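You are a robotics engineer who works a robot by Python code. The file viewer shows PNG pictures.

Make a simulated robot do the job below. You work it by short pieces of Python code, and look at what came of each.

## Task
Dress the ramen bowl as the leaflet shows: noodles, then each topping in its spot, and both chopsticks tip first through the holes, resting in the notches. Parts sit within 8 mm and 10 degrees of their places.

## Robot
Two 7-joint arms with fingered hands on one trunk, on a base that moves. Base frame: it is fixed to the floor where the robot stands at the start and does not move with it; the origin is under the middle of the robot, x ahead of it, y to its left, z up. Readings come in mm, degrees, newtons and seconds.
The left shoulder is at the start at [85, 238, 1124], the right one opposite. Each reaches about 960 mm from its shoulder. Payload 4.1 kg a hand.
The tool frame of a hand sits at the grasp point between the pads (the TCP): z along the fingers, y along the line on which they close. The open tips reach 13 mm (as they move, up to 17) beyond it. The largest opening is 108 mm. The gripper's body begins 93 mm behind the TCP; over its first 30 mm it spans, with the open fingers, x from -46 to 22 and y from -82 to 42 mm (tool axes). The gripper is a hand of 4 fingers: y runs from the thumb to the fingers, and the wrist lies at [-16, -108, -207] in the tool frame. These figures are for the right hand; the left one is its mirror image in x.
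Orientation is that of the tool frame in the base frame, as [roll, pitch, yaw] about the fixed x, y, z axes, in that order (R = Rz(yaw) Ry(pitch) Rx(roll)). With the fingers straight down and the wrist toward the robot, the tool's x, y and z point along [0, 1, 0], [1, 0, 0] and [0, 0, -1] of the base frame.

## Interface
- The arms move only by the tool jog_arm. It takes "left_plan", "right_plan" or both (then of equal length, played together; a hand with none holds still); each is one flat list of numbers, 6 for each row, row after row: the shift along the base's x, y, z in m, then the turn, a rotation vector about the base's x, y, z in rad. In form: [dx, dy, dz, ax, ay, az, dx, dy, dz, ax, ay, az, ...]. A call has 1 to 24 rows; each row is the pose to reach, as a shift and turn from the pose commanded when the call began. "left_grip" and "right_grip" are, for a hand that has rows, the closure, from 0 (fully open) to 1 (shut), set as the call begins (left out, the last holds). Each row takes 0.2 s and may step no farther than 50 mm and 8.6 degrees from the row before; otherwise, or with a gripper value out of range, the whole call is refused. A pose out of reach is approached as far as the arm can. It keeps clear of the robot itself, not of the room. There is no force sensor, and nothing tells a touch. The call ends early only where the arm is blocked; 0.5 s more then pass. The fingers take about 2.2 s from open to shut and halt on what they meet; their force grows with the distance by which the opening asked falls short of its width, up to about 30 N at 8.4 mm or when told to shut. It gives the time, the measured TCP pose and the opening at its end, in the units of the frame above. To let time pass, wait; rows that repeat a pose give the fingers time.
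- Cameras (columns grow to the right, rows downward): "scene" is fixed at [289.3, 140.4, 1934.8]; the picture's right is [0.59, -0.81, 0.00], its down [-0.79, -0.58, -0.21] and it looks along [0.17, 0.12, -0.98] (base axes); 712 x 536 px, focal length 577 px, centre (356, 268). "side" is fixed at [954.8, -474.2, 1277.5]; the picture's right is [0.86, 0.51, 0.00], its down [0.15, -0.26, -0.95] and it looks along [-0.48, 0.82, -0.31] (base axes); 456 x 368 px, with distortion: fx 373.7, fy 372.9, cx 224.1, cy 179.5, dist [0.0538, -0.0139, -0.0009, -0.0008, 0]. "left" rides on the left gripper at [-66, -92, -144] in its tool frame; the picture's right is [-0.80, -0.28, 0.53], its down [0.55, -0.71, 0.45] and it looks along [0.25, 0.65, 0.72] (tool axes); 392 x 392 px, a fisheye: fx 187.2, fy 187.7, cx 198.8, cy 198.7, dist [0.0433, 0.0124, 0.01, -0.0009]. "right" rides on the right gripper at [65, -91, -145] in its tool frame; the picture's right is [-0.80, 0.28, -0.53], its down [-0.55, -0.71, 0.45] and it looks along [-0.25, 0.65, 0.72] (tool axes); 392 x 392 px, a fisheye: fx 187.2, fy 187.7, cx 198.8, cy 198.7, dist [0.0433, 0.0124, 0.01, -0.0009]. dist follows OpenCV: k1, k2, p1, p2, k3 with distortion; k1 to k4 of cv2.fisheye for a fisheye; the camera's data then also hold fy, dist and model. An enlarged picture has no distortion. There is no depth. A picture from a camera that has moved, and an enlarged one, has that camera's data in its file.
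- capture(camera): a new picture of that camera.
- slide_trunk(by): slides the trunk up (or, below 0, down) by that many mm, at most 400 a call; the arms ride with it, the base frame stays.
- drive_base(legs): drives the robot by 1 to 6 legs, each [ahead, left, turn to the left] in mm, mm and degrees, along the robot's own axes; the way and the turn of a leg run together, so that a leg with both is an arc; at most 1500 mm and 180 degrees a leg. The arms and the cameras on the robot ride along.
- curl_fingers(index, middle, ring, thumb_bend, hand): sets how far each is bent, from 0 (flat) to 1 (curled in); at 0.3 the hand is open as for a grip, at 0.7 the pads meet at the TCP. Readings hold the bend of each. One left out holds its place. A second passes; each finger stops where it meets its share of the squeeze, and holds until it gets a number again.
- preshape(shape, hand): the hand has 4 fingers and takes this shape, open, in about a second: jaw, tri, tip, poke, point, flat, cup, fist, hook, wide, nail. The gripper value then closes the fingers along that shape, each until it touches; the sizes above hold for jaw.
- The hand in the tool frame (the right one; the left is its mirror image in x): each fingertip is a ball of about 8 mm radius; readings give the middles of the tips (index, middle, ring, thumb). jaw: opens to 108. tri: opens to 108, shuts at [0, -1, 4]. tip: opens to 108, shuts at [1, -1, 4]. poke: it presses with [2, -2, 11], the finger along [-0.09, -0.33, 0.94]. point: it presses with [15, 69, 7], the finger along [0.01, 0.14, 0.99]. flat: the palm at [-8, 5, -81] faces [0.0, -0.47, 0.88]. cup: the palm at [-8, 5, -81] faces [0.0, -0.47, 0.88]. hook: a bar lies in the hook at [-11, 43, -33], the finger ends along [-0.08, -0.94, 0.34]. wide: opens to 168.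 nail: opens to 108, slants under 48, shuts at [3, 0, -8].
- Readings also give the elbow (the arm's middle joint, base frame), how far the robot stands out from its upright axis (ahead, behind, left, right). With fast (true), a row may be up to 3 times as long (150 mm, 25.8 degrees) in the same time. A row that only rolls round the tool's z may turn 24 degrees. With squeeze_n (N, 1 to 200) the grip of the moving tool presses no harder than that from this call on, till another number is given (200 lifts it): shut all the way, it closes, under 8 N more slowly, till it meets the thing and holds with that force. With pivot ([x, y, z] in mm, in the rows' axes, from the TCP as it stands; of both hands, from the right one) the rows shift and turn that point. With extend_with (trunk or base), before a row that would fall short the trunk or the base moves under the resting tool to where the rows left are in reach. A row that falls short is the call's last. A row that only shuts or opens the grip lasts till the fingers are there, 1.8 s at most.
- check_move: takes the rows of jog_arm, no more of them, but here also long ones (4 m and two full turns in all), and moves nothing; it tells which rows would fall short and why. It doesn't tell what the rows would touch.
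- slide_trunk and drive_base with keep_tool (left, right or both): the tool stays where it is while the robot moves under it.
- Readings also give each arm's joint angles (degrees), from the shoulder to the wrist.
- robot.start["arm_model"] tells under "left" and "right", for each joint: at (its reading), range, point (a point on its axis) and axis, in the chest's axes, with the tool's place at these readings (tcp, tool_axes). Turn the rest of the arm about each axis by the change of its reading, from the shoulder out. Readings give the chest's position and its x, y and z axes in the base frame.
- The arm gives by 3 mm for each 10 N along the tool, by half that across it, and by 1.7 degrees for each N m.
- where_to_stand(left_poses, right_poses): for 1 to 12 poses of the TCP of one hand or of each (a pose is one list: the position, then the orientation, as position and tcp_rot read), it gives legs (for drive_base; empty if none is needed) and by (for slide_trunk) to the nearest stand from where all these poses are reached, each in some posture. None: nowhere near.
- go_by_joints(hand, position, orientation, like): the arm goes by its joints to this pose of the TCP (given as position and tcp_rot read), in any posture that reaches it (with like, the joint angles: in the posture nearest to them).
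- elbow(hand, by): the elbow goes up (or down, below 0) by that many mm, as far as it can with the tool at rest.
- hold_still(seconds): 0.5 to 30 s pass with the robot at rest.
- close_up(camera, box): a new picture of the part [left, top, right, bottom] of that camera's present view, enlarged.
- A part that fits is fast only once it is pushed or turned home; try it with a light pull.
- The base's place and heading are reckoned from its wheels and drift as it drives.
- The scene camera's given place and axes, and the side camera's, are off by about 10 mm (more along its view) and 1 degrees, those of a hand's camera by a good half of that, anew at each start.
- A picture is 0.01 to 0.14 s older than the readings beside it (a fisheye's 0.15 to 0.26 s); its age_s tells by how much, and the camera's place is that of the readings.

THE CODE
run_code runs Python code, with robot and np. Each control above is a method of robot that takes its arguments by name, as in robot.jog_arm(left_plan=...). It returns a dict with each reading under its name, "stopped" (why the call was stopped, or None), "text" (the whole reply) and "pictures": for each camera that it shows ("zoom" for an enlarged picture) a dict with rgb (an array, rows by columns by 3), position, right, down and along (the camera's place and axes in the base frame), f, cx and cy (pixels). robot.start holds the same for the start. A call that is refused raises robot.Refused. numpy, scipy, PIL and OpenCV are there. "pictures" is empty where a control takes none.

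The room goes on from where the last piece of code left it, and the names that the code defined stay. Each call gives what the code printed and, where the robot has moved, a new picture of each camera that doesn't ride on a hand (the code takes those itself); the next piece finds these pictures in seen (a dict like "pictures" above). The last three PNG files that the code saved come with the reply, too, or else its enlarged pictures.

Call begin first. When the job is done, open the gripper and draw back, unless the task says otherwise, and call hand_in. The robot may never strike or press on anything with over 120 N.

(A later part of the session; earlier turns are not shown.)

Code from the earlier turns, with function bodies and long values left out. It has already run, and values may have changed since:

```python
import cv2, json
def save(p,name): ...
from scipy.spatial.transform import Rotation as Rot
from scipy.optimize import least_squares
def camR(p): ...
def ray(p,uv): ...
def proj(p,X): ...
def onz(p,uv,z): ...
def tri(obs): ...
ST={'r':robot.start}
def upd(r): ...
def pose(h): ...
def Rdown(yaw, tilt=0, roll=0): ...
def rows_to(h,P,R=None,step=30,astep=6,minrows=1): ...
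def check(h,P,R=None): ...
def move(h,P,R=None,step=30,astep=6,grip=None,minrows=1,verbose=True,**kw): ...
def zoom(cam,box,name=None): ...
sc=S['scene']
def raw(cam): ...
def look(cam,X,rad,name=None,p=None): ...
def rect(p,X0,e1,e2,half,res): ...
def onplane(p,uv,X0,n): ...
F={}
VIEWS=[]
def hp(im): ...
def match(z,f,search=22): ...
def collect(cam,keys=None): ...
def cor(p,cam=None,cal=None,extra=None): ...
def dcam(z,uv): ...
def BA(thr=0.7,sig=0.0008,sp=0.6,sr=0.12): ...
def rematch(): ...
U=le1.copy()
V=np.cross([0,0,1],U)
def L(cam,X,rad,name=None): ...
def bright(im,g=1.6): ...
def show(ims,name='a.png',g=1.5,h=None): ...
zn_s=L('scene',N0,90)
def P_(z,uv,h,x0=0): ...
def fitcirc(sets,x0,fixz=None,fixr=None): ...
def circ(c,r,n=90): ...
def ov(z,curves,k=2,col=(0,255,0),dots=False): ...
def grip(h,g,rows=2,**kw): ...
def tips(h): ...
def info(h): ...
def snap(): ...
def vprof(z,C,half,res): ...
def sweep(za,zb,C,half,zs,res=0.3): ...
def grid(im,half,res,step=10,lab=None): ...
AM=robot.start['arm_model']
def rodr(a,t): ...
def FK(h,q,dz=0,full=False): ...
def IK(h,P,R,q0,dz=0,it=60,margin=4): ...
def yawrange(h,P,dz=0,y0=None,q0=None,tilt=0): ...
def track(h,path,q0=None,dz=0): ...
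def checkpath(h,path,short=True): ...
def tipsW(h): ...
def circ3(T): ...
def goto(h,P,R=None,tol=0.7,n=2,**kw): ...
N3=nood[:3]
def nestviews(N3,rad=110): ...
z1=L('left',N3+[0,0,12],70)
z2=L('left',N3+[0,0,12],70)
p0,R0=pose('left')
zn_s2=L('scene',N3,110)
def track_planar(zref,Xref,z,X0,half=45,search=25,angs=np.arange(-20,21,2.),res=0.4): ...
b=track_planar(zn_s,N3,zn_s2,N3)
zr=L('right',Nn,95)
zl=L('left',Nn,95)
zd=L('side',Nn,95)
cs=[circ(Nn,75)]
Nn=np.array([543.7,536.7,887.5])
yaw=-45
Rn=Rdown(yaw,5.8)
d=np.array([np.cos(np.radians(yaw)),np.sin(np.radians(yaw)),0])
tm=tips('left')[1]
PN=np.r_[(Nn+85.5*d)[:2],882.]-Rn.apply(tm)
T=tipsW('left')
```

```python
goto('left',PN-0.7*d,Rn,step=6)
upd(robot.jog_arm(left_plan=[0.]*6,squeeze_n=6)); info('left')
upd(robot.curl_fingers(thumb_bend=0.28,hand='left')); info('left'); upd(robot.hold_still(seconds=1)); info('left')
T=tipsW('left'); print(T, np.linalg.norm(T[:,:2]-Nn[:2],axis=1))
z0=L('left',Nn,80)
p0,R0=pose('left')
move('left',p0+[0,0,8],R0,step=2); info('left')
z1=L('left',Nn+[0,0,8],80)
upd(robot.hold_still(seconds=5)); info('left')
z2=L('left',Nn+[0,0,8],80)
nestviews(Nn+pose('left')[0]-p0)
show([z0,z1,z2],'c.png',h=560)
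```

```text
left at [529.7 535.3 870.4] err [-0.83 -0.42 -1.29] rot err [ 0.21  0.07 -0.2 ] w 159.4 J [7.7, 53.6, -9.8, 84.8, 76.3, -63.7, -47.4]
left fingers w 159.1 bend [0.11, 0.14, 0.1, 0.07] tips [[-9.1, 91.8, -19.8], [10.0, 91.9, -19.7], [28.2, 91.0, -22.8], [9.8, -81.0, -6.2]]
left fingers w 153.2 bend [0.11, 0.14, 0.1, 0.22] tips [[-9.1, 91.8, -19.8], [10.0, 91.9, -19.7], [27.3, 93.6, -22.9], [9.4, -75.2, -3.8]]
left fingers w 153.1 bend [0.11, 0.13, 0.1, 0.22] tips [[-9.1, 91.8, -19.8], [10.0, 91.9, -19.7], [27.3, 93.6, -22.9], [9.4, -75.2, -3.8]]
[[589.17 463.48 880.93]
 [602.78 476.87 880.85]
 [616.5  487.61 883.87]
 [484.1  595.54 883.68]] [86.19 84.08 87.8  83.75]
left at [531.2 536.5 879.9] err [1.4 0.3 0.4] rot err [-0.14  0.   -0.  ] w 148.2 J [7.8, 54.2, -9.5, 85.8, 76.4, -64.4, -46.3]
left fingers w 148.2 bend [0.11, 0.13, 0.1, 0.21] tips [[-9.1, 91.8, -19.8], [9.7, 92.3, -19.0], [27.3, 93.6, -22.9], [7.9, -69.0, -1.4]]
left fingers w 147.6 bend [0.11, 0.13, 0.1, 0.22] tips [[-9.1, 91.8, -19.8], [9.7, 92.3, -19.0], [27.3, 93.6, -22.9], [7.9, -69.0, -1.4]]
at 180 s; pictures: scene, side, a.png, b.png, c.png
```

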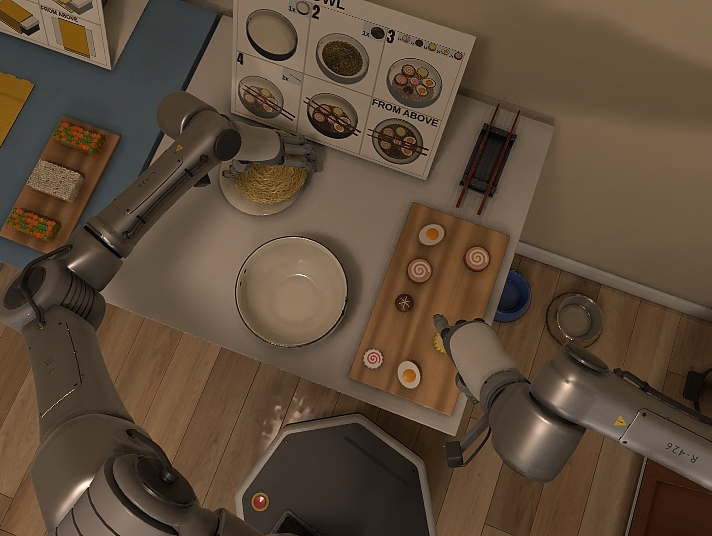

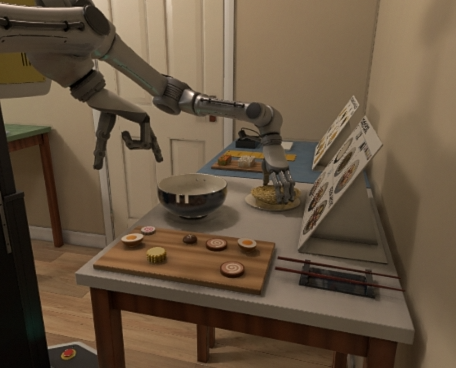

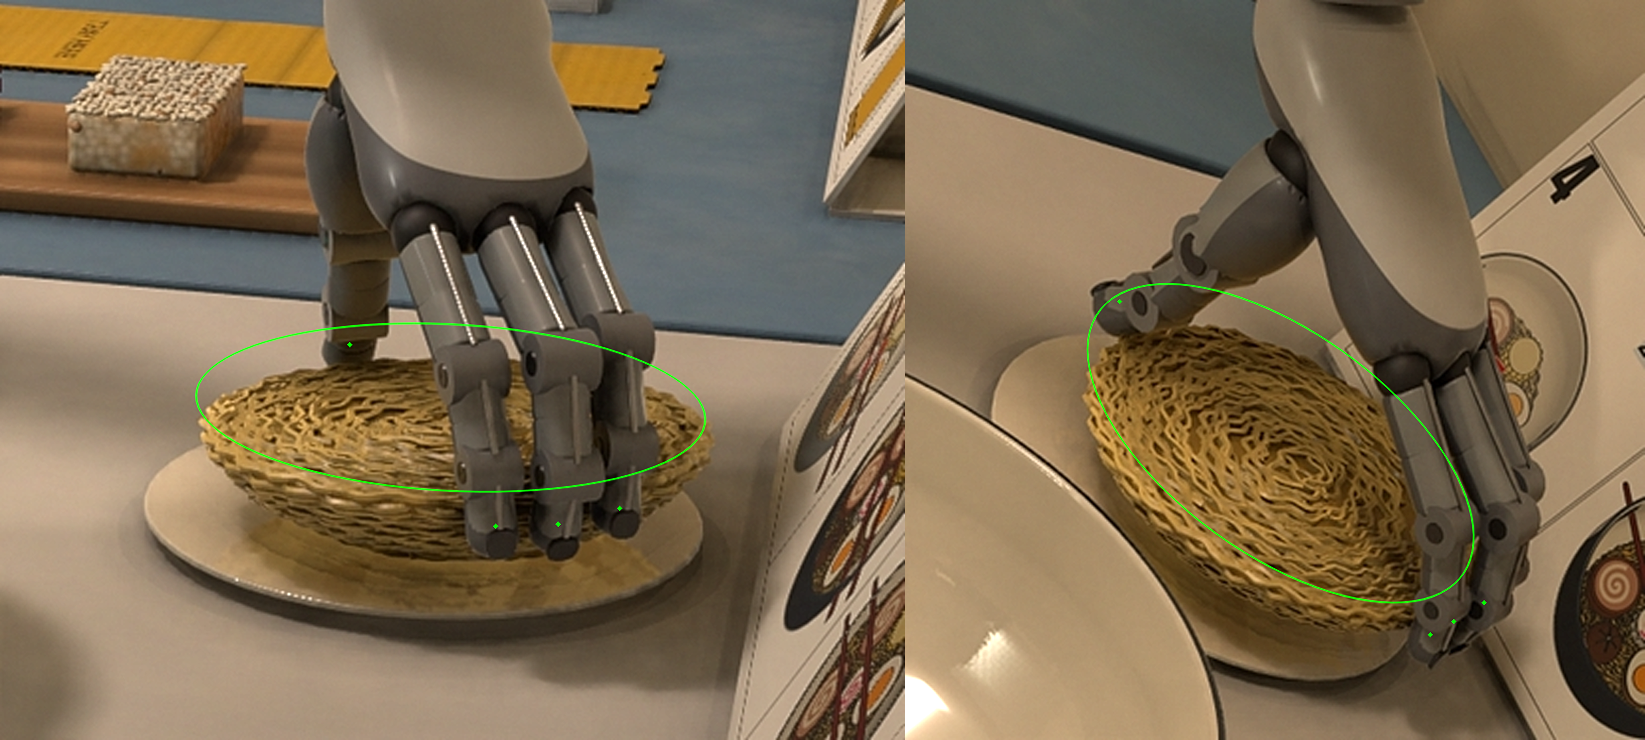

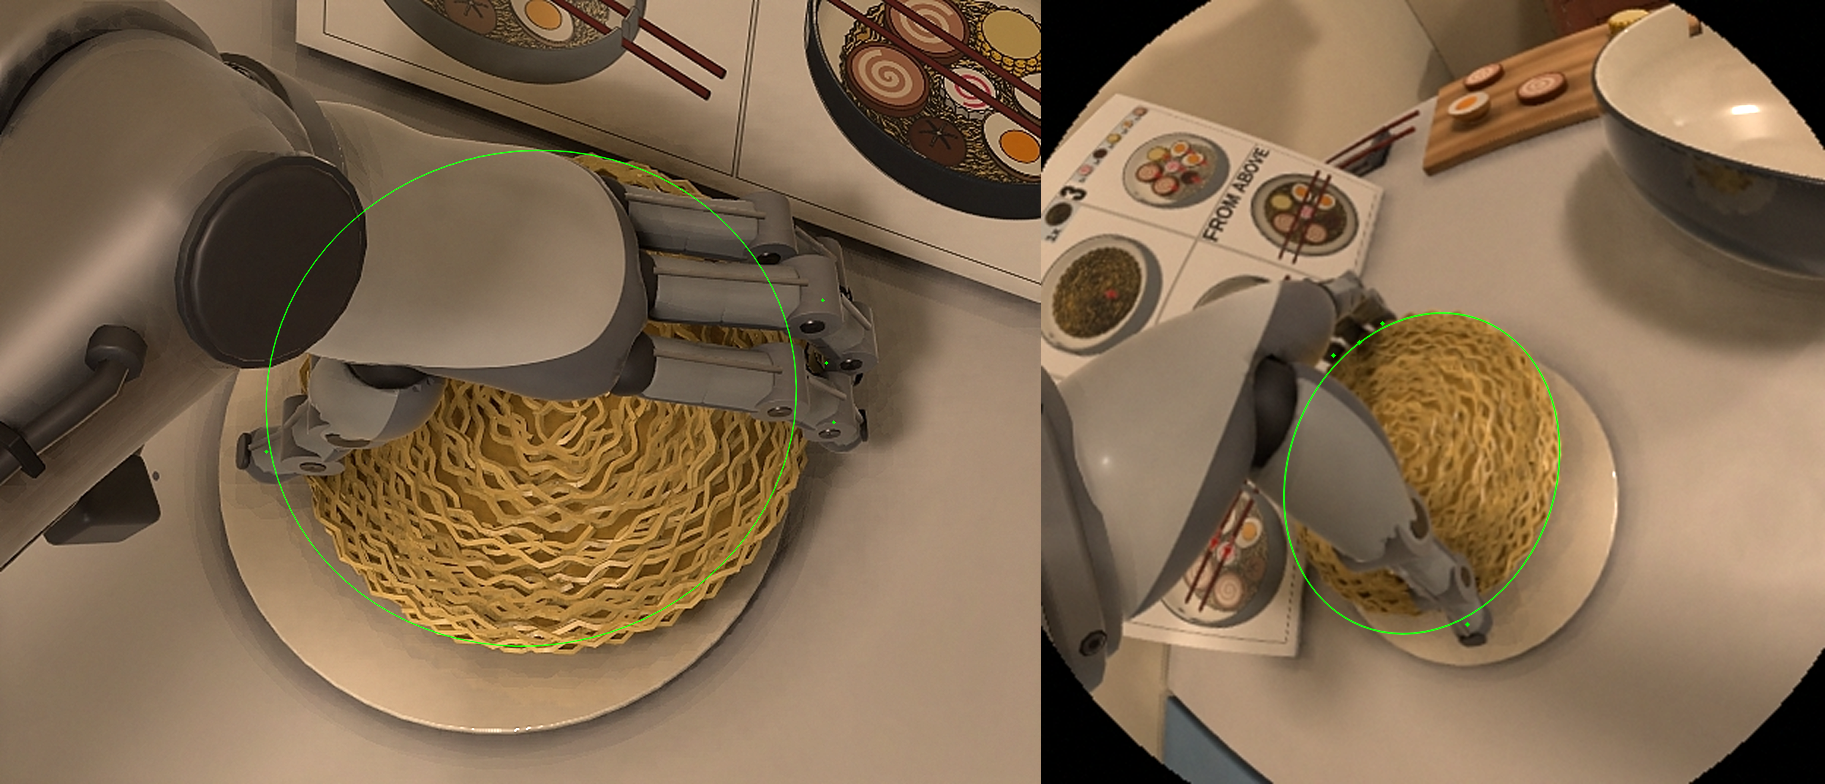

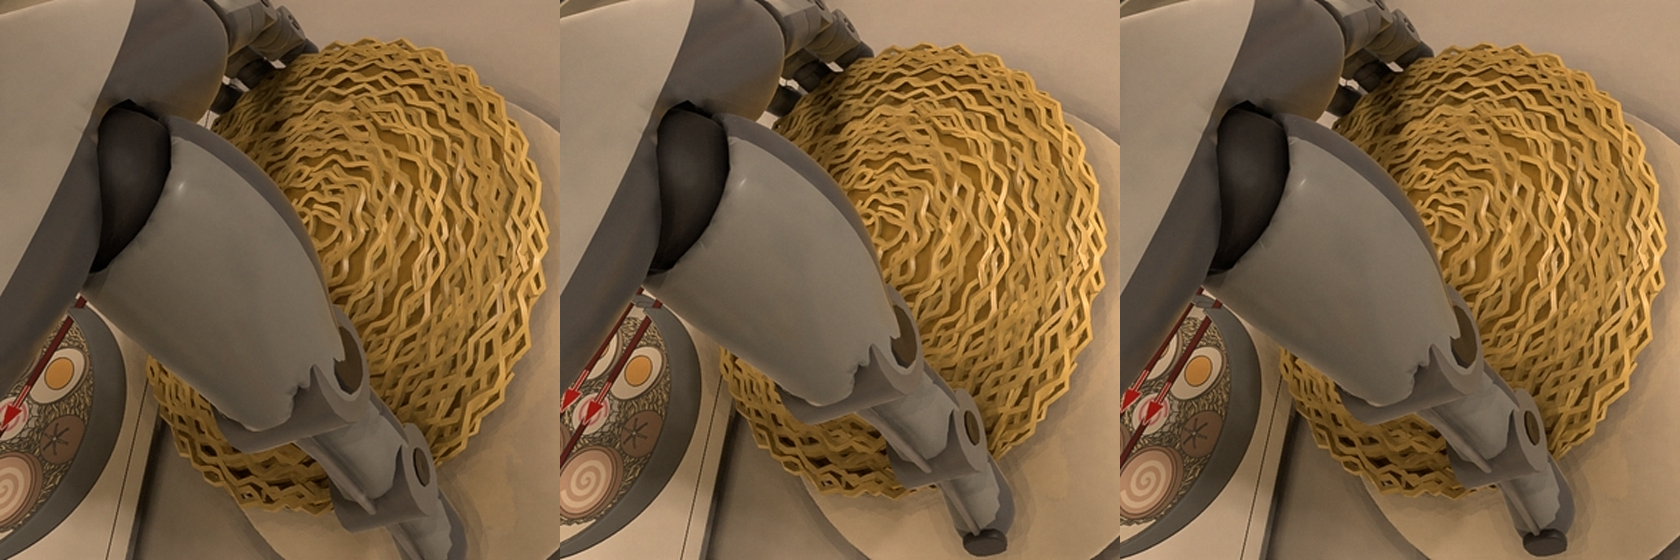

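```python
p0,R0=pose('left'); move('left',p0-[0,0,6],R0,step=2)
upd(robot.curl_fingers(thumb_bend=0.0,hand='left')); upd(robot.hold_still(seconds=0.5))
p0,R0=pose('left'); move('left',p0+3*d,R0,step=2); move('left',p0+3*d+[0,0,40],R0,step=8)
move('left',[430,600,1080],Rdown(-10),step=25); upd(robot.hold_still(seconds=0.5))
zn_s3=L('scene',N3,110); b=track_planar(zn_s,N3,zn_s3,N3,search=30); print(b)
for uv in [(357,413),(282,427),(424,465),(236,497),(436,530)]: print(uv,onz(cor(sc,'scene'),uv,150),onz(cor(sc,'scene'),uv,250))
print(onz(cor(sc,'scene'),[(455,436),(88,294)],853))
show([zn_s3,L('side',N3,110)],'a.png',h=600); show([raw('left'),raw('right')],'b.png',h=784)
```

```text
left at [530.2 536.3 875.2] err [-1.1 -0.2  1.3] rot err [ 0.35 -0.21  0.1 ] w 149.5 J [7.9, 53.9, -9.9, 85.3, 76.0, -64.0, -46.6]
left at [535.2 533.8 873.6] err [2.38 0.72 1.1 ] rot err [0. 0. 0.] w 164.0 J [8.2, 53.5, -10.0, 84.9, 76.1, -63.9, -46.8]
left at [532.1 534.3 911. ] err [-0.72  1.22 -1.5 ] rot err [ 0.07 -0.07  0.  ] w 159.1 J [7.2, 56.5, -8.0, 90.1, 77.2, -66.2, -42.9]
left at [ 426.5  597.8 1081.1] err [-3.5 -2.2  1.1] rot err [-0.23 -0.16  0.1 ] w 160.0 J [-23.7, 63.3, 26.5, 118.6, 71.3, -65.0, -1.6]
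(np.float32(0.94769037), np.float64(4.0), array([550.19, 532.8 , 885.  ]))
(357, 413) [260.12 114.89 150.  ] [261.81 116.51 250.  ]
(282, 427) [ 97.1 272.4 150. ] [107.96 265.17 250.  ]
(424, 465) [ 254.68 -131.07  150.  ] [ 256.69 -115.62  250.  ]
(236, 497) [-136.47  261.8   150.  ] [-112.49  255.17  250.  ]
(436, 530) [ 128.12 -258.77  150.  ] [ 137.24 -236.15  250.  ]
[[342.16 -39.78 853.  ]
 [152.36 666.62 853.  ]]
at 194 s; pictures: scene, side, a.png, b.png
```

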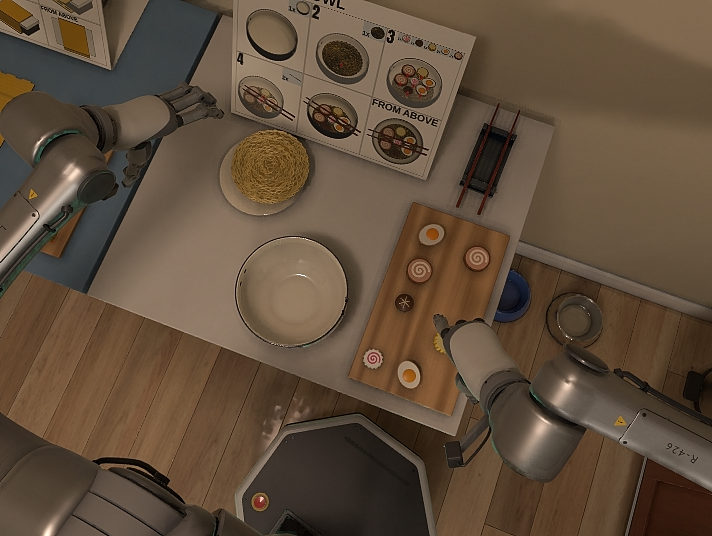

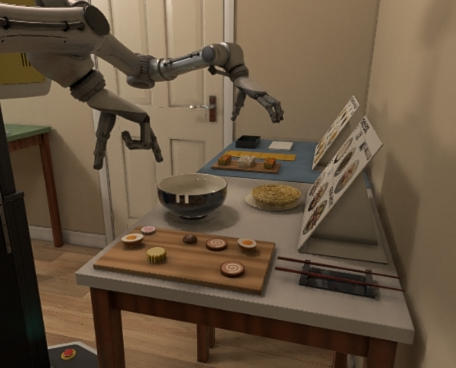

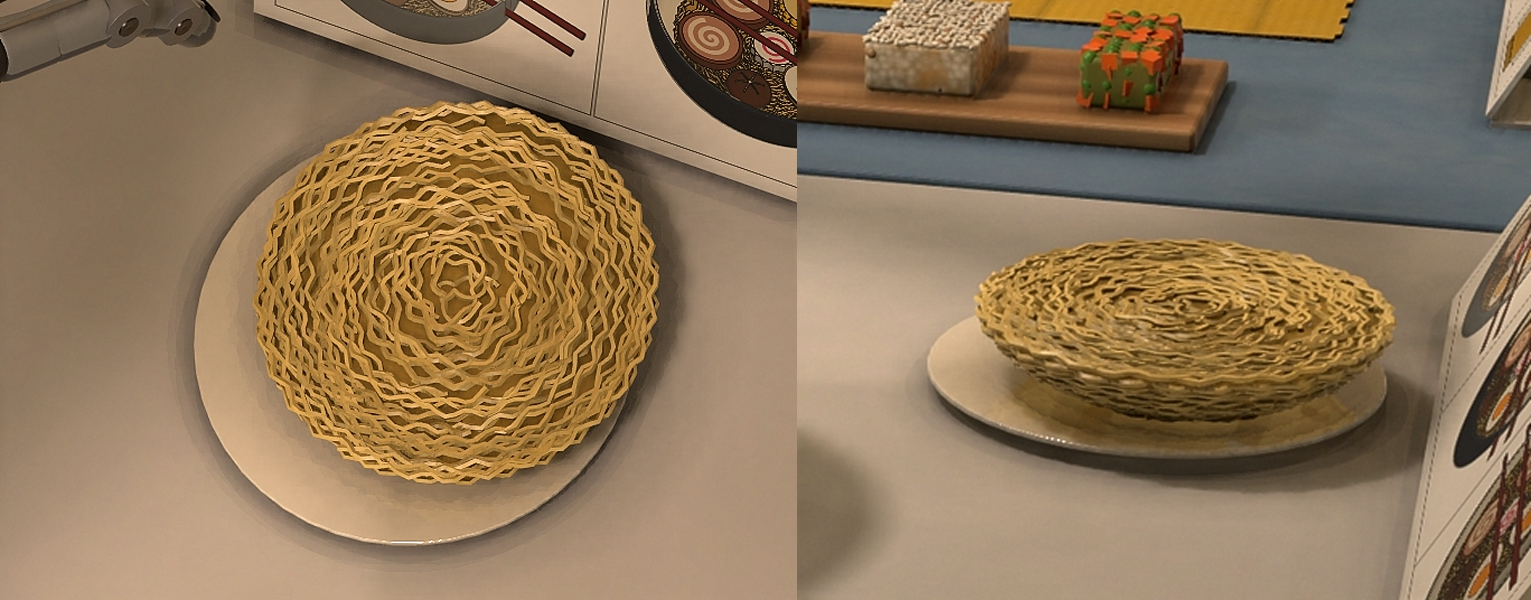

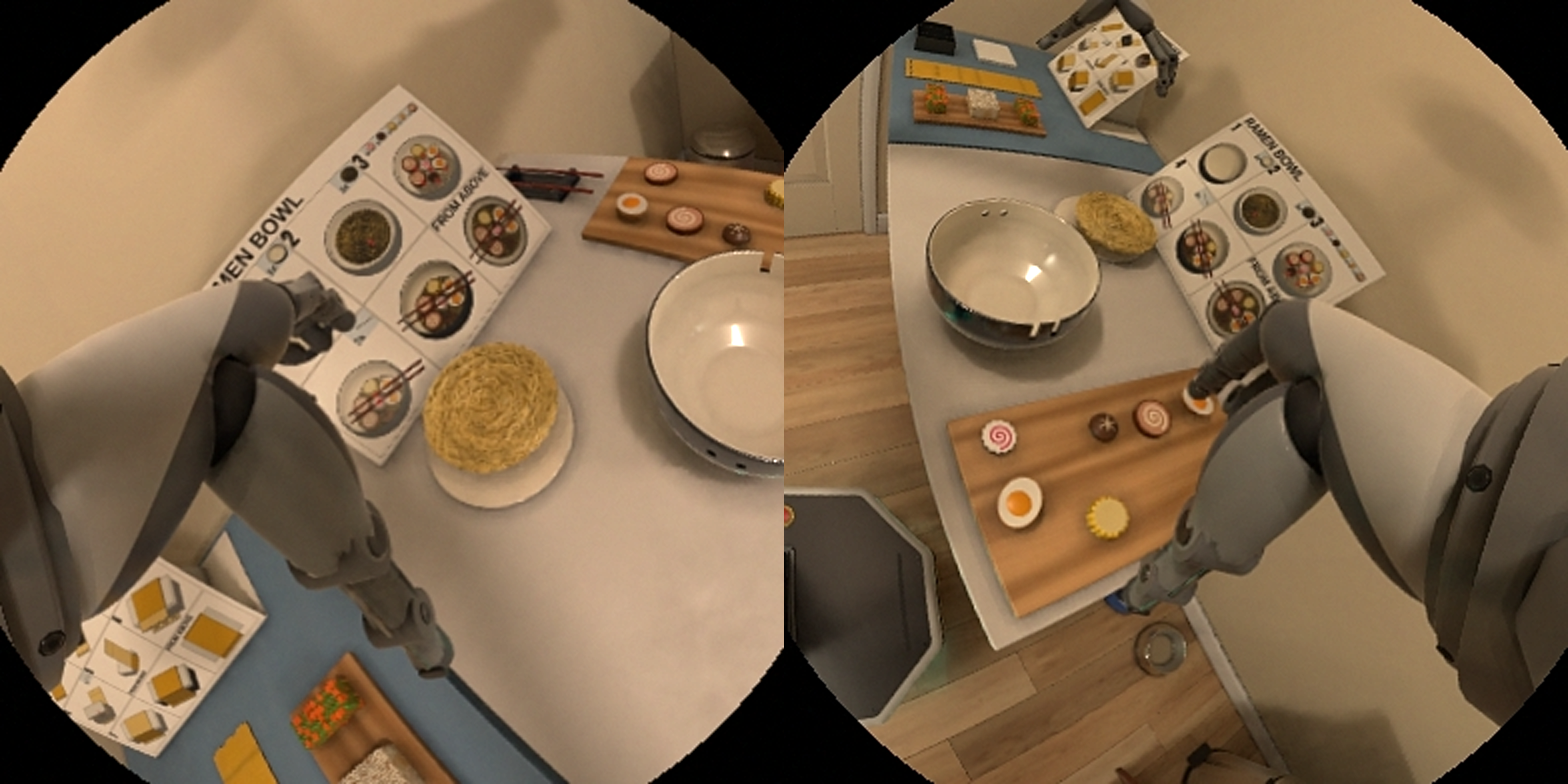

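```python
def dirv(a): return np.array([np.cos(np.radians(a)),np.sin(np.radians(a)),0])
def bim(h,C,phi,tilt,rad=80,mid=None):
    yaw=phi if h=='right' else phi-180; R=Rdown(yaw,tilt)
    m=mid if mid is not None else np.array([-10.5 if h=='right' else 10.5,99,-20])
    return np.array(C)-rad*dirv(yaw)-R.apply(m),R
rng=np.random.default_rng(0)
def margin(h,q):
    lo,hi=np.array(AM[h]['range']).T; return np.minimum(q-lo,hi-q).min()
def multi(h,P,R,dz=0,n=12):
    lo,hi=np.array(AM[h]['range']).T; sols=[]
    for i in range(n):
        q0=np.array(ST['r'][h+'_joint angles']) if i==0 else np.r_[rng.uniform([0,20,-70,70],[90,90,20,120]),rng.uniform(lo[4:]*.8,hi[4:]*.8)]
        q,ok=IK(h,P,R,q0,dz,80)
        if ok: sols.append(q)
    return sols
def virt(P,R,b):
    Rz=Rot.from_euler('z',-b[2],degrees=True); return Rz.apply(np.array(P)-[b[0],b[1],0]),Rz*R
Nn=np.array([550,533,881.]);Bc=np.array([374.5,341.3,900.])
b=(-82,268,15)
for dz in(-200,-80):
  for phi in(105,80):
    for h in('right','left'):
        for n,C in(('nest',Nn),('bowl',Bc)):
            sols=multi(h,*virt(*bim(h,C,phi,44),b),dz=dz,n=8)
            sols.sort(key=lambda q:-margin(h,q)); print(dz,phi,h,n,len(sols),[np.round(q).astype(int).tolist() for q in sols[:2]])
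```

```text
-200 105 right nest 3 [[85, 25, -73, 54, -97, 93, 135], [82, 24, -67, 54, -102, 96, 134]]
-200 105 right bowl 5 [[69, 55, -61, 114, -96, 101, 161], [72, 57, -66, 114, -94, 97, 161]]
-200 105 left nest 5 [[95, 49, -101, 91, 100, -73, -33], [106, 43, -130, 68, -52, 61, 117]]
-200 105 left bowl 1 [[81, 45, -73, 131, 90, -95, 12]]
-200 80 right nest 5 [[107, 29, -108, 89, 114, -67, 5], [86, 31, -79, 90, 92, -90, 11]]
-200 80 right bowl 2 [[85, 60, -83, 122, -86, 85, -166], [96, 60, -97, 122, -83, 75, -167]]
-200 80 left nest 8 [[89, 43, -92, 79, 94, -77, -63], [88, 41, -92, 53, -81, 79, 94]]
-200 80 left bowl 5 [[96, 43, -92, 100, -85, 79, 139], [82, 43, -74, 123, 86, -94, -19]]
-80 105 right nest 6 [[76, 20, -75, 47, -102, 84, 132], [69, 20, -69, 72, 69, -92, -26]]
-80 105 right bowl 4 [[49, 49, -63, 132, 66, -103, -4], [57, 53, -73, 132, 68, -95, 0]]
-80 105 left nest 8 [[75, 42, -85, 61, -93, 76, 124], [74, 44, -85, 86, 81, -77, -32]]
-80 105 left bowl 6 [[65, 39, -77, 126, 70, -95, 9], [104, 35, -121, 127, 81, -51, 19]]
-80 80 right nest 4 [[71, 24, -75, 84, 76, -90, 8], [65, 22, -66, 84, 68, -98, 6]]
-80 80 right bowl 4 [[89, 51, -108, 117, -95, 63, -163], [106, 45, -133, 139, 70, -45, 47]]
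-80 80 left nest 4 [[79, 35, -92, 46, -86, 71, 92], [78, 35, -91, 46, -87, 72, 92]]
-80 80 left bowl 6 [[73, 38, -85, 118, 72, -86, -19], [70, 38, -81, 118, 70, -90, -20]]
at 194 s; pictures: none, as the robot has not moved
```

```python
upd(robot.preshape(shape='jaw',hand='left'))
move('left',[480,400,1180],Rdown(-20)); move('right',[480,-180,1180],Rdown(30))
r=upd(robot.drive_base(legs=[[-30,0,0],[-25,90,0],[0,0,15],[0,178,0]])); print(r['text'])
```

```text
left at [ 481.6  401.8 1180.7] err [1.6 1.8 0.7] rot err [ 0.63 -0.02  0.  ] w 103.7 J [-0.8, 73.7, 9.0, 138.6, 68.4, -74.3, 25.8]
right at [ 476.5 -178.4 1183.6] err [-3.5  1.6  3.6] rot err [ 0.11 -0.4   0.  ] w 99.2 J [68.5, 78.9, -61.8, 131.7, -110.9, 59.0, -134.2]
clock: 206.0
left_position: [269.1, 768.0, 1180.1]
left_tcp_rot: [-180.0, -0.1, 84.3]
left_width: 103.7
left_shape: jaw
left_bend: [0.31, 0.3, 0.3, 0.31]
left_fingertips: [[-9.5, 61.2, 2.7], [9.7, 62.1, 3.9], [27.9, 62.9, 0.7], [6.6, -61.5, 1.8]]
left_joint angles: [-1.1, 73.5, 9.3, 138.2, 68.8, -74.0, 25.4]
left_elbow: [-152.3, 872.6, 1273.9]
right_position: [406.9, 205.1, 1180.8]
right_tcp_rot: [179.7, 0.3, 134.2]
right_width: 99.2
right_shape: tip
right_bend: [0.31, 0.93, 0.95, 0.32]
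right_fingertips: [[0.1, 62.2, 3.1], [-8.8, -4.6, -51.5], [-27.0, -6.6, -60.0], [-6.7, -60.9, 1.8]]
right_joint angles: [68.6, 78.7, -61.9, 131.9, -111.3, 59.4, -133.9]
right_elbow: [320.1, -214.5, 1428.4]
trunk travel left (down, up): [-886.0, 54.0]
robot x, y, heading: [-100.1, 256.5, 14.2]
stands out: [565.0, 289.0, 692.0, 628.0]
chest position: [-94.4, 262.3, 1378.2]
chest axes: [[0.969, 0.247, -0.0028], [-0.247, 0.969, -0.0021], [0.0022, 0.0027, 1.0]]
at 206 s; pictures: scene, side
```

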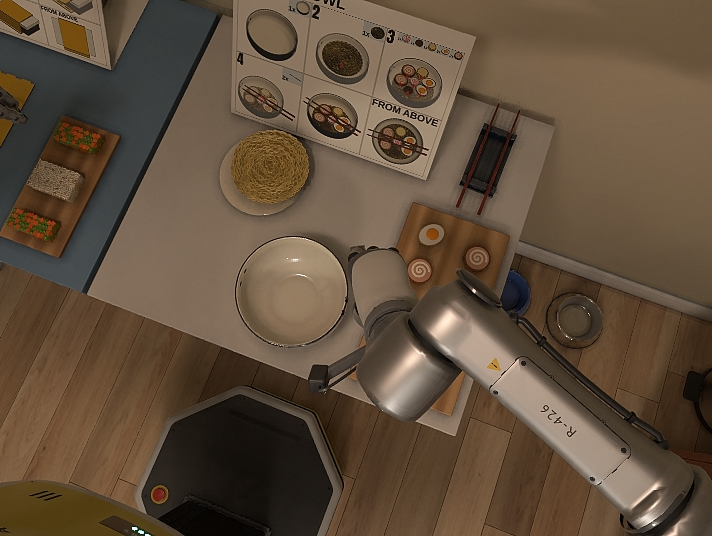

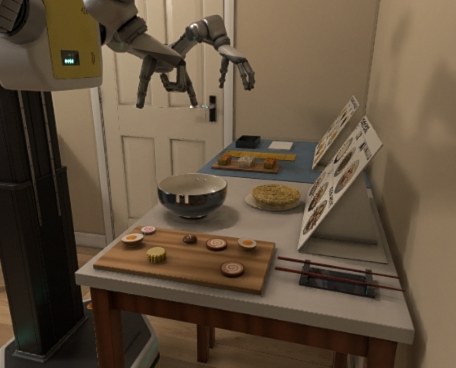

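```python
upd(robot.slide_trunk(by=-80))
OLDV=VIEWS; VIEWS=[]
def collect2(cam,keys=None,search=25):
    p=raw(cam); pc=cor(p,cam); out={}
    for k,f in F.items():
        if keys and k not in keys: continue
        c=(f['X']-pc['position'])@camR(pc).T
        if c[2]<=0 or max(abs(c[0]/c[2]),abs(c[1]/c[2]))>1.7: continue
        z=look(cam,f['X'],55,p=pc)
        if z is None: continue
        uv,s,ab=match(cor(z,cam),f,search); out[k]=(z,uv,s)
    VIEWS.append(dict(cam=cam,tcp=pose(cam),raw=p,obs=out))
    print(cam,{k:round(float(v[2]),2) for k,v in out.items()})
def regfit(views,thr=0.75,full=False):
    obs=[(cor(z,v['cam']),uv,F[k]['X']) for v in views for k,(z,uv,s) in v['obs'].items() if s>thr]
    O=np.array([o[0]['position'] for o in obs]);D=np.array([ray(o[0],o[1])[0] for o in obs]);X=np.array([o[2] for o in obs]); c=np.array([500,300,900.])
    def res(x):
        Y=Rot.from_rotvec(np.radians(x[:3])).apply(X-c)+c+x[3:]; e=Y-O; e=e-D*(e*D).sum(1)[:,None]
        return np.r_[e.ravel(),x[:2]*(3 if full else 100)]
    s=least_squares(res,np.zeros(6),loss='soft_l1'); print('reg',s.x,'rms',np.sqrt(np.mean(s.fun**2)),'n',len(obs)); return s.x
move('right',[480,60,1060],Rdown(30)); upd(robot.hold_still(seconds=0.5)); collect2('right')
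move('left',[380,600,1080],Rdown(5)); upd(robot.hold_still(seconds=0.5)); collect2('left')
move('right',[500,140,1030],Rdown(50,10)); upd(robot.hold_still(seconds=0.5)); collect2('right')
move('right',[480,-60,1100],Rdown(30))
move('left',[500,330,1060],Rdown(-50,5)); upd(robot.hold_still(seconds=0.5)); collect2('left')
for v in VIEWS: regfit([v],full=True)
x=regfit(VIEWS,full=True)
```

```text
right at [ 482.7   60.3 1059.7] err [ 2.7  0.3 -0.3] rot err [0.21 0.24 0.1 ] w 99.2 J [55.8, 94.9, -64.2, 120.1, -106.8, 42.7, -145.9]
right {'egg1': 0.98, 'pork1': 0.99, 'pork2': 0.99, 'mush': 0.9, 'corn': 0.91, 'egg2': 0.99, 'naruto': 0.95, 'n2': 0.92, 'n3': 0.99, 'n4': 0.98, 'from': 0.98, 'above': 0.99, 'top': 0.98, 'fin': 0.98, 'p3': 0.97, 'p4': 0.98, 'ic': 0.96}
left at [ 378.7  600.9 1080.2] err [-1.3  0.9  0.2] rot err [ 0.11 -0.09 -0.3 ] w 103.7 J [35.4, 52.9, -33.0, 139.3, 40.8, -96.3, 57.8]
left {'egg1': 0.97, 'pork1': 0.95, 'pork2': 0.95, 'mush': 0.33, 'n2': 0.93, 'n3': 0.98, 'n4': 0.54, 'from': 0.97, 'above': 0.97, 'top': 0.96, 'fin': 0.97, 'p3': 0.95, 'p4': 0.99, 'ic': 0.94}
right at [ 497.4  140.3 1029.6] err [-2.6  0.3 -0.4] rot err [-0.08  0.06  0.2 ] w 99.2 J [62.0, 77.2, -67.5, 108.1, -96.2, 53.3, -169.7]
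right {'egg1': 0.74, 'pork1': 0.99, 'pork2': 0.23, 'mush': 0.96, 'corn': 0.93, 'egg2': 0.98, 'naruto': 0.96, 'n2': 0.92, 'n3': 0.99, 'n4': 0.99, 'from': 0.98, 'above': 0.98, 'top': 0.98, 'fin': 0.99, 'p3': 0.97, 'p4': 0.98, 'ic': 0.97}
right at [ 483.5  -10.5 1083.5] err [  3.5  49.5 -16.5] rot err [-2.09  1.64  3.98] w 99.2 J [23.3, 101.3, -31.8, 114.1, -88.3, 42.5, -172.4]
left at [ 500.4  330.2 1059.6] err [ 0.4  0.2 -0.4] rot err [-0.31  0.52 -0.3 ] w 103.7 J [61.5, 24.1, -50.8, 106.2, 60.2, -80.7, 16.9]
left {'egg1': 0.96, 'pork1': 0.94, 'pork2': 0.98, 'mush': 0.76, 'corn': 0.65, 'egg2': 0.89, 'naruto': 0.89, 'n2': 0.75, 'n3': 0.16, 'n4': 0.98, 'from': 0.91, 'above': 0.15, 'top': 0.21, 'fin': 0.99, 'p3': 0.14, 'p4': 0.99, 'ic': 0.14}
reg [-0.03  0.   -0.22 -0.11 -4.7  -0.5 ] rms 0.059376443758187396 n 17
reg [ 0.02  0.07 -0.2   0.94 -4.12 -0.35] rms 0.07427677955013137 n 12
reg [-0.03 -0.04 -0.21  0.85 -3.49  0.13] rms 0.06472271439380306 n 15
reg [-0.05  0.07 -0.19  0.75 -5.35  0.42] rms 0.08262741522666682 n 10
reg [-0.05  0.08 -0.18  0.44 -4.38  0.21] rms 0.45401215438056675 n 54
at 251 s; pictures: scene, side, 575_zoom.png, 576_zoom.png, 577_zoom.png
```

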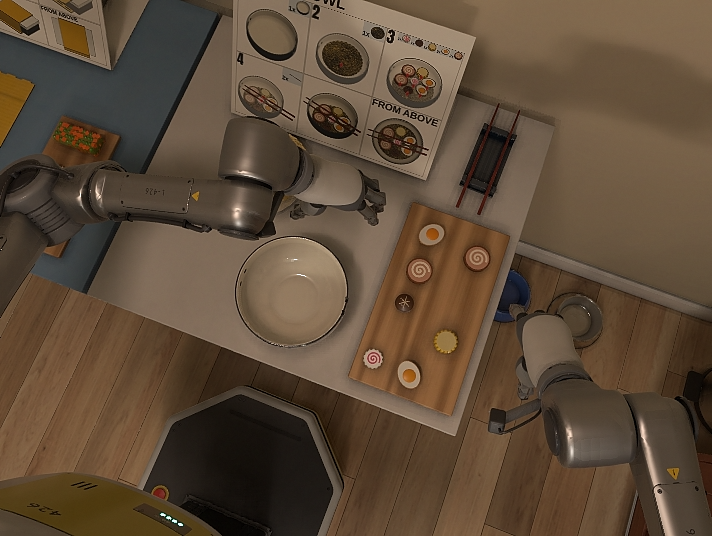

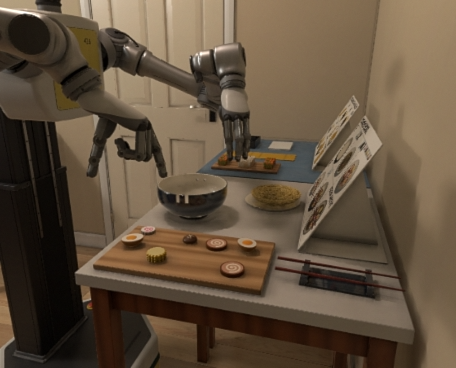

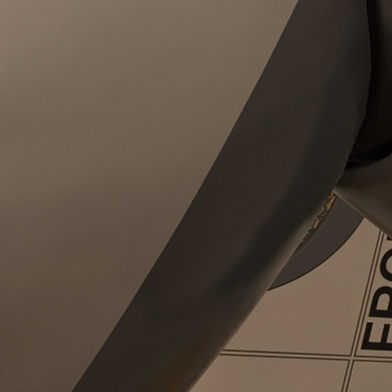

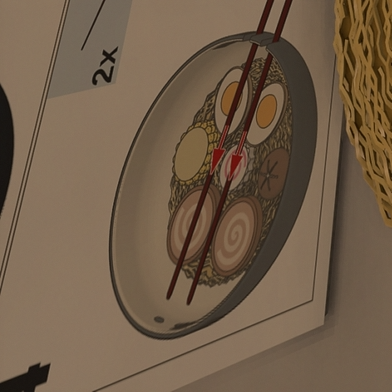

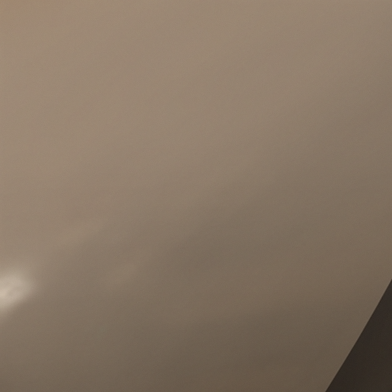

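```python
TW=dict(R=Rot.from_euler('z',-0.205,degrees=True),t=np.array([0.6,-4.4,0]),c=np.array([500,300,900.]))
def tw(X): return TW['R'].apply(np.array(X,float)-TW['c'])+TW['c']+TW['t']
cor0=cor
def cor(p,cam=None,cal=None,extra=None):
    q=cor0(p,cam,cal,extra)
    if q['cam'] in('scene','side'):
        q['position']=tw(q['position'])
        for k in('right','down','along'): q[k]=TW['R'].apply(q[k])
    return q
for k,f in F.items(): f['Xold']=f['X'].copy(); f['X']=tw(f['X'])
U0,V0=U.copy(),V.copy()
regfit(VIEWS,full=True)
Bc=tw([374.5,341.3,941.3]); Nn=tw([549.8,531.9,887.5]); print(Bc,Nn)
phi=105;TILT=43
for h in('right','left'):
    P,R=bim(h,[Nn[0],Nn[1],1000],phi,TILT,rad=110)
    sols=multi(h,P,R,n=14); sols.sort(key=lambda q:-margin(h,q))
    for q in sols[:4]: print(h,np.round(q),'elbow',FK(h,q,0,True)[2][3].round())
```

```text
reg [-0.05  0.08  0.02 -0.16  0.02  0.2 ] rms 0.4540121527318225 n 54
[375.25 337.35 941.3 ] [551.23 527.32 887.5 ]
right [ 106.   25. -113.   75.  118.  -65.  -32.] elbow [ 407.  148. 1423.]
right [ 82.  28. -72.  76.  83. -94. -27.] elbow [ 430.   96. 1286.]
right [ 80.  27. -68.  76.  80. -97. -27.] elbow [ 428.   97. 1269.]
right [  79.   24.  -60.   51. -108.   98.  129.] elbow [ 426.  111. 1268.]
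left [  98.   48. -117.   64.  -62.   68.  115.] elbow [ 226.  739. 1406.]
left [ 79.  52. -77.  88.  87. -87. -38.] elbow [ 202.  779. 1317.]
left [ 74.  50. -69.  87.  83. -92. -38.] elbow [ 200.  780. 1289.]
left [ 72.  49. -66.  87.  81. -94. -38.] elbow [ 200.  779. 1278.]
at 251 s; pictures: none, as the robot has not moved
```

```python
P,R=bim('left',[Nn[0],Nn[1],1060],phi,TILT,rad=140); print(checkpath('left',[(P,R)]))
move('left',P,R)
upd(robot.curl_fingers(index=0.03,middle=0.95,ring=0.03,thumb_bend=0.35,hand='left'))
def eul(R): return [float(a) for a in R.as_euler('xyz',degrees=True)]
def gbj(h,P,R,like):
    r=upd(robot.go_by_joints(hand=h,position=[float(a) for a in P],orientation=eul(R),like=[float(a) for a in like]))
    print(h,'at',r[h+'_position'],r[h+'_tcp_rot'],'J',r[h+'_joint angles'],'elbow',r[h+'_elbow']); return r
move('right',[470,0,1200],Rdown(15))
P,R=bim('right',[450,200,1150],phi,TILT,rad=110)
q,ok=IK('right',P,R,[70,45,-72,100,80,-90,-20]); print(P,q,ok)
q0=np.array(ST['r']['right_joint angles'])
for s in np.linspace(0,1,9): print(FK('right',q0+(q-q0)*s)[0].round())
```

```text
every row is in reach
left at [ 482.8  743.6 1115.5] err [0.22 0.66 2.61] rot err [-0.16 -0.56  0.2 ] w 103.7 J [71.3, 52.3, -56.0, 88.9, 80.9, -102.9, -40.7]
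right at [ 472.9    0.6 1202. ] err [2.9 0.6 2. ] rot err [-0.19 -0.46 -0.3 ] w 99.2 J [32.8, 109.1, -23.9, 120.4, -90.9, 56.6, -143.1]
[ 490.6     7.92 1202.89] [ 81.64  82.85 -64.8  123.61 102.8  -97.   -31.3 ] True
[ 468.   -1. 1203.]
[ 447.  132. 1285.]
[ 460.  189. 1416.]
[ 520.  168. 1520.]
[ 607.  107. 1541.]
[ 673.   53. 1472.]
[ 675.   26. 1353.]
[ 604.   18. 1247.]
[ 491.    8. 1203.]
at 260 s; pictures: scene, side
```

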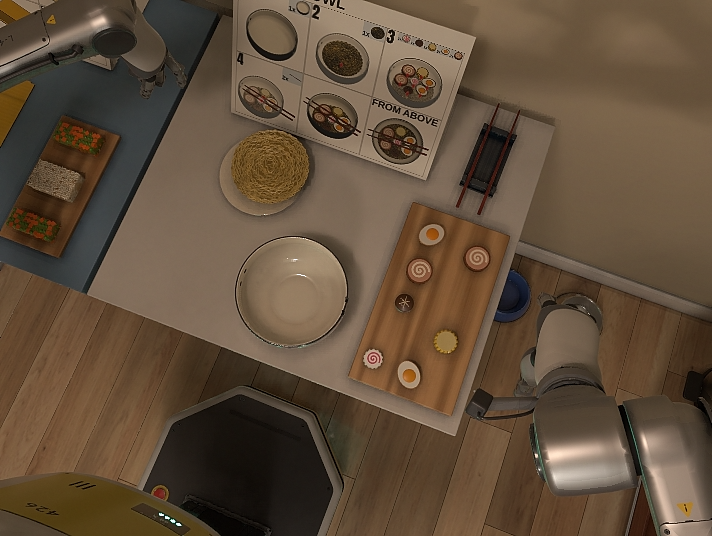

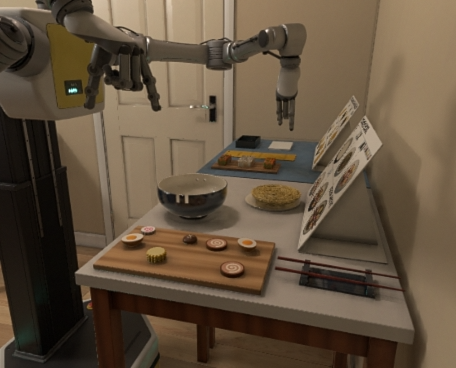

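```python
try:
    gbj('right',P,R,q)
except robot.Refused as e: print('refused',e)
```

```text
right at [490.1, 9.6, 1202.7] [-136.9, -0.1, -164.8] J [83.4, 84.0, -66.4, 124.6, 103.6, -96.3, -31.5] elbow [300.1, -217.3, 1407.9]
at 267 s; pictures: scene, side
```

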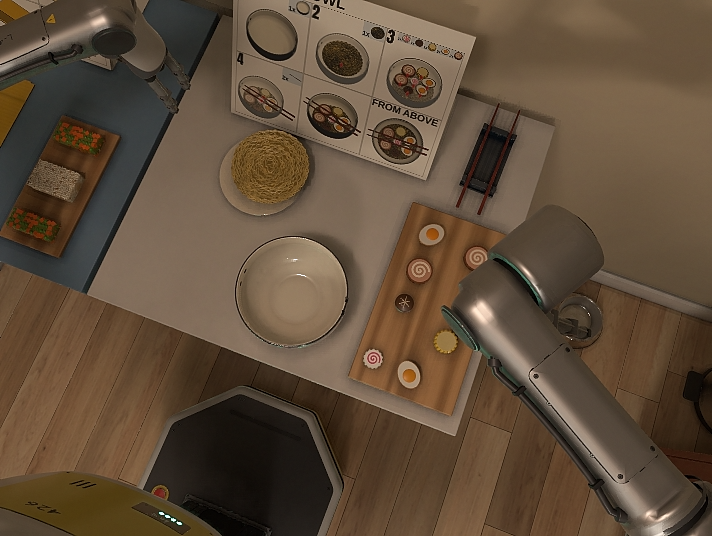

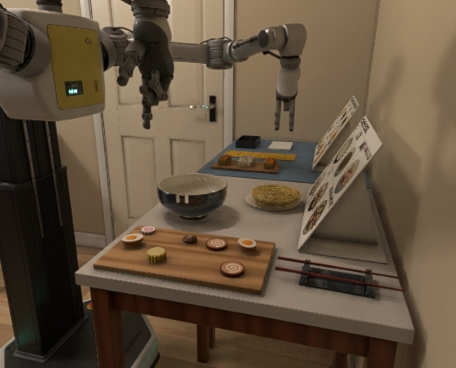

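```python
upd(robot.curl_fingers(index=0.03,middle=0.95,ring=0.03,thumb_bend=0.35,hand='right')); upd(robot.hold_still(seconds=1.0))
for h in('left','right'): info(h); T=tipsW(h); print((T-pose(h)[0]).round(1))
def mid(h): T=tips(h); return (T[0]+T[2])/2
MID={h:mid(h) for h in('left','right')}
def bposes(C,rad,tilt=None,ph=None): return {h:bim(h,C,ph or phi,tilt or TILT,rad,MID[h]) for h in('left','right')}
def move2(tg,step=20,astep=4,minrows=1,verbose=True,ease=False,**kw):
    dw={h:rows_to(h,*tg[h],step,astep,minrows) for h in tg}; n=max(v[2] for v in dw.values()); assert n<=24,n
    s=np.arange(1,n+1)/n
    if ease: s=s*s*(3-2*s)
    r=upd(robot.jog_arm(**{h+'_plan':[float(x) for f in s for x in np.r_[dw[h][0]/1000*f,dw[h][1]*f]] for h in tg},**kw))
    if verbose:
        for h in tg: p,Rr=pose(h); print(h,'err',p-tg[h][0],'rot',np.degrees((Rr*tg[h][1].inv()).as_rotvec()),'J',np.round(r[h+'_joint angles']))
    return r
def check2(seq):
    a={}
    for h in('left','right'):
        p0,R0=pose(h); a[h+'_plan']=[float(x) for tg in seq for x in np.r_[(tg[h][0]-p0)/1000,(tg[h][1]*R0.inv()).as_rotvec()]]
    return robot.check_move(**a)['text']
xy=lambda C,z:np.array([C[0],C[1],z],float)
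print(check2([bposes(xy(Nn,1000),100),bposes(xy(Nn,880),90),bposes(xy(Nn,880),78),bposes(xy(Nn,985),78),bposes(xy((Nn+Bc)/2,985),78),bposes(xy(Bc,985),78),bposes(xy(Bc,898),78)]))
```

```text
left fingers w 154.7 bend [0.03, 0.95, 0.03, 0.1] tips [[-12.4, 100.2, -22.1], [11.1, -12.9, -52.4], [33.9, 102.3, -22.2], [7.6, -66.6, 0.3]]
[[ 11.4 -88.6 -51.9]
 [ 17.2 -22.4  47.3]
 [ 56.6 -78.1 -53. ]
 [ -5.7  49.3  45.1]]
right fingers w 142.6 bend [0.02, 0.95, 0.44, 0.36] tips [[11.8, 100.9, -20.9], [-11.3, -12.8, -53.0], [-31.5, 46.6, -13.5], [-7.2, -55.4, 3.9]]
[[-34.4  81.8 -53.7]
 [  3.9  28.9  47.4]
 [ 19.1  50.  -22. ]
 [ 18.3 -39.7  35. ]]
every row is in reach
left fingertips at the last pose, as now bent (base frame): [[332.0, 407.0, 898.0], [338.0, 472.0, 998.0], [376.0, 417.0, 897.0], [316.0, 544.0, 996.0]]
right fingertips at the last pose, as now bent (base frame): [[369.0, 276.0, 883.0], [407.0, 224.0, 983.0], [422.0, 244.0, 913.0], [421.0, 155.0, 971.0]]
at 271 s; pictures: scene, side
```

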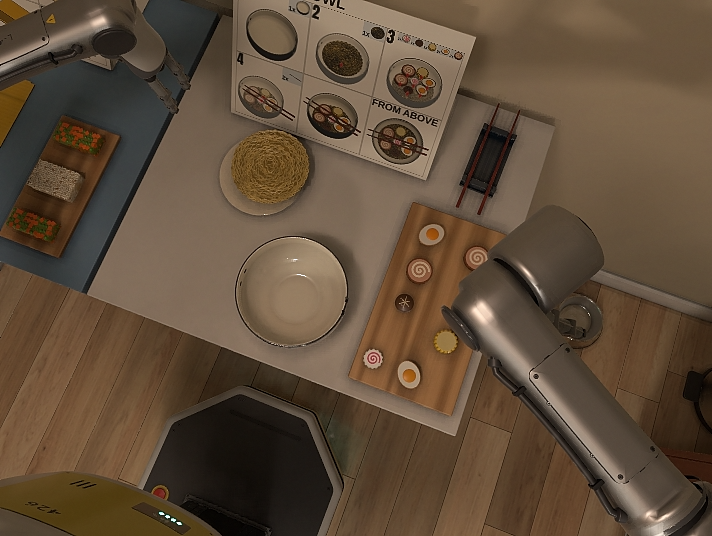

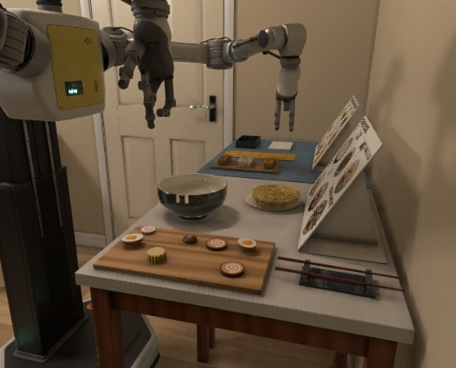

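```python
upd(robot.hold_still(seconds=3)); info('right'); info('left')
if ST['r']['right_bend'][2]>0.08:
    upd(robot.curl_fingers(ring=0.03,hand='right')); upd(robot.hold_still(seconds=2)); info('right')
MID={h:mid(h) for h in('left','right')}; print(MID)
tg=bposes(xy(Nn,1020),110)
move('right',*tg['right'],step=25); move2(tg); move2(bposes(xy(Nn,915),92),step=15);move2(bposes(xy(Nn,915),92)); upd(robot.hold_still(seconds=0.5))
def tips4(): return np.vstack([tipsW('left')[[0,2]],tipsW('right')[[0,2]]])
def bviews(C,rad=125,cs=None):
    T=tips4(); print(np.c_[T,np.linalg.norm(T[:,:2]-C[:2],axis=1)])
    cs=(cs or [circ(C,75)])+[[t] for t in T]
    a=L('scene',C,rad);b=L('side',C+[0,0,10],rad);c=L('right',C,100);e=L('left',C,100)
    show([ov(a,cs),ov(b,cs)],'a.png',h=700); show([ov(e,cs),ov(c,cs)],'b.png',h=784)
bviews(Nn)
```

```text
right fingers w 144.8 bend [0.02, 0.95, 0.03, 0.12] tips [[11.5, 100.0, -21.7], [-11.3, -12.8, -53.0], [-34.2, 102.4, -21.8], [-6.4, -56.7, 3.0]]
left fingers w 154.4 bend [0.03, 0.95, 0.03, 0.23] tips [[-12.4, 100.2, -22.1], [11.1, -12.9, -52.4], [33.9, 102.3, -22.2], [8.7, -65.5, 0.7]]
{'left': array([ 10.75, 101.25, -22.15]), 'right': array([-11.35, 101.2 , -21.75])}
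right at [ 591.1  328.6 1072.6] err [-0.63 -3.71 -0.51] rot err [-0.19 -0.05  0.  ] w 145.6 J [85.8, 31.5, -75.6, 80.6, 87.9, -92.2, -25.0]
left err [-0.   -4.51  1.15] rot [ 0.12 -0.07 -0.2 ] J [  70.   49.  -59.   90.   79. -100.  -37.]
right err [0.77 1.69 0.59] rot [ 0.26  0.17 -0.4 ] J [ 86.  31. -76.  79.  88. -92. -25.]
left err [-1.16  0.88 -2.45] rot [ 0.17  0.15 -0.1 ] J [ 63.  44. -63.  85.  71. -92. -38.]
right err [-1.67  0.1  -0.81] rot [ 0.22 -0.04  0.  ] J [ 79.  25. -80.  74.  81. -85. -25.]
left err [0.54 0.28 0.05] rot [-0.22  0.04  0.4 ] J [ 63.  44. -63.  85.  72. -92. -38.]
right err [2.13 0.   1.19] rot [-0.19 -0.05  0.2 ] J [ 79.  24. -80.  73.  81. -85. -26.]
[[506.07 610.83 916.86  94.94]
 [551.13 621.57 915.42  94.25]
 [553.48 432.62 915.73  94.73]
 [598.72 445.   915.09  95.03]]
at 284 s; pictures: scene, side, a.png, b.png
```

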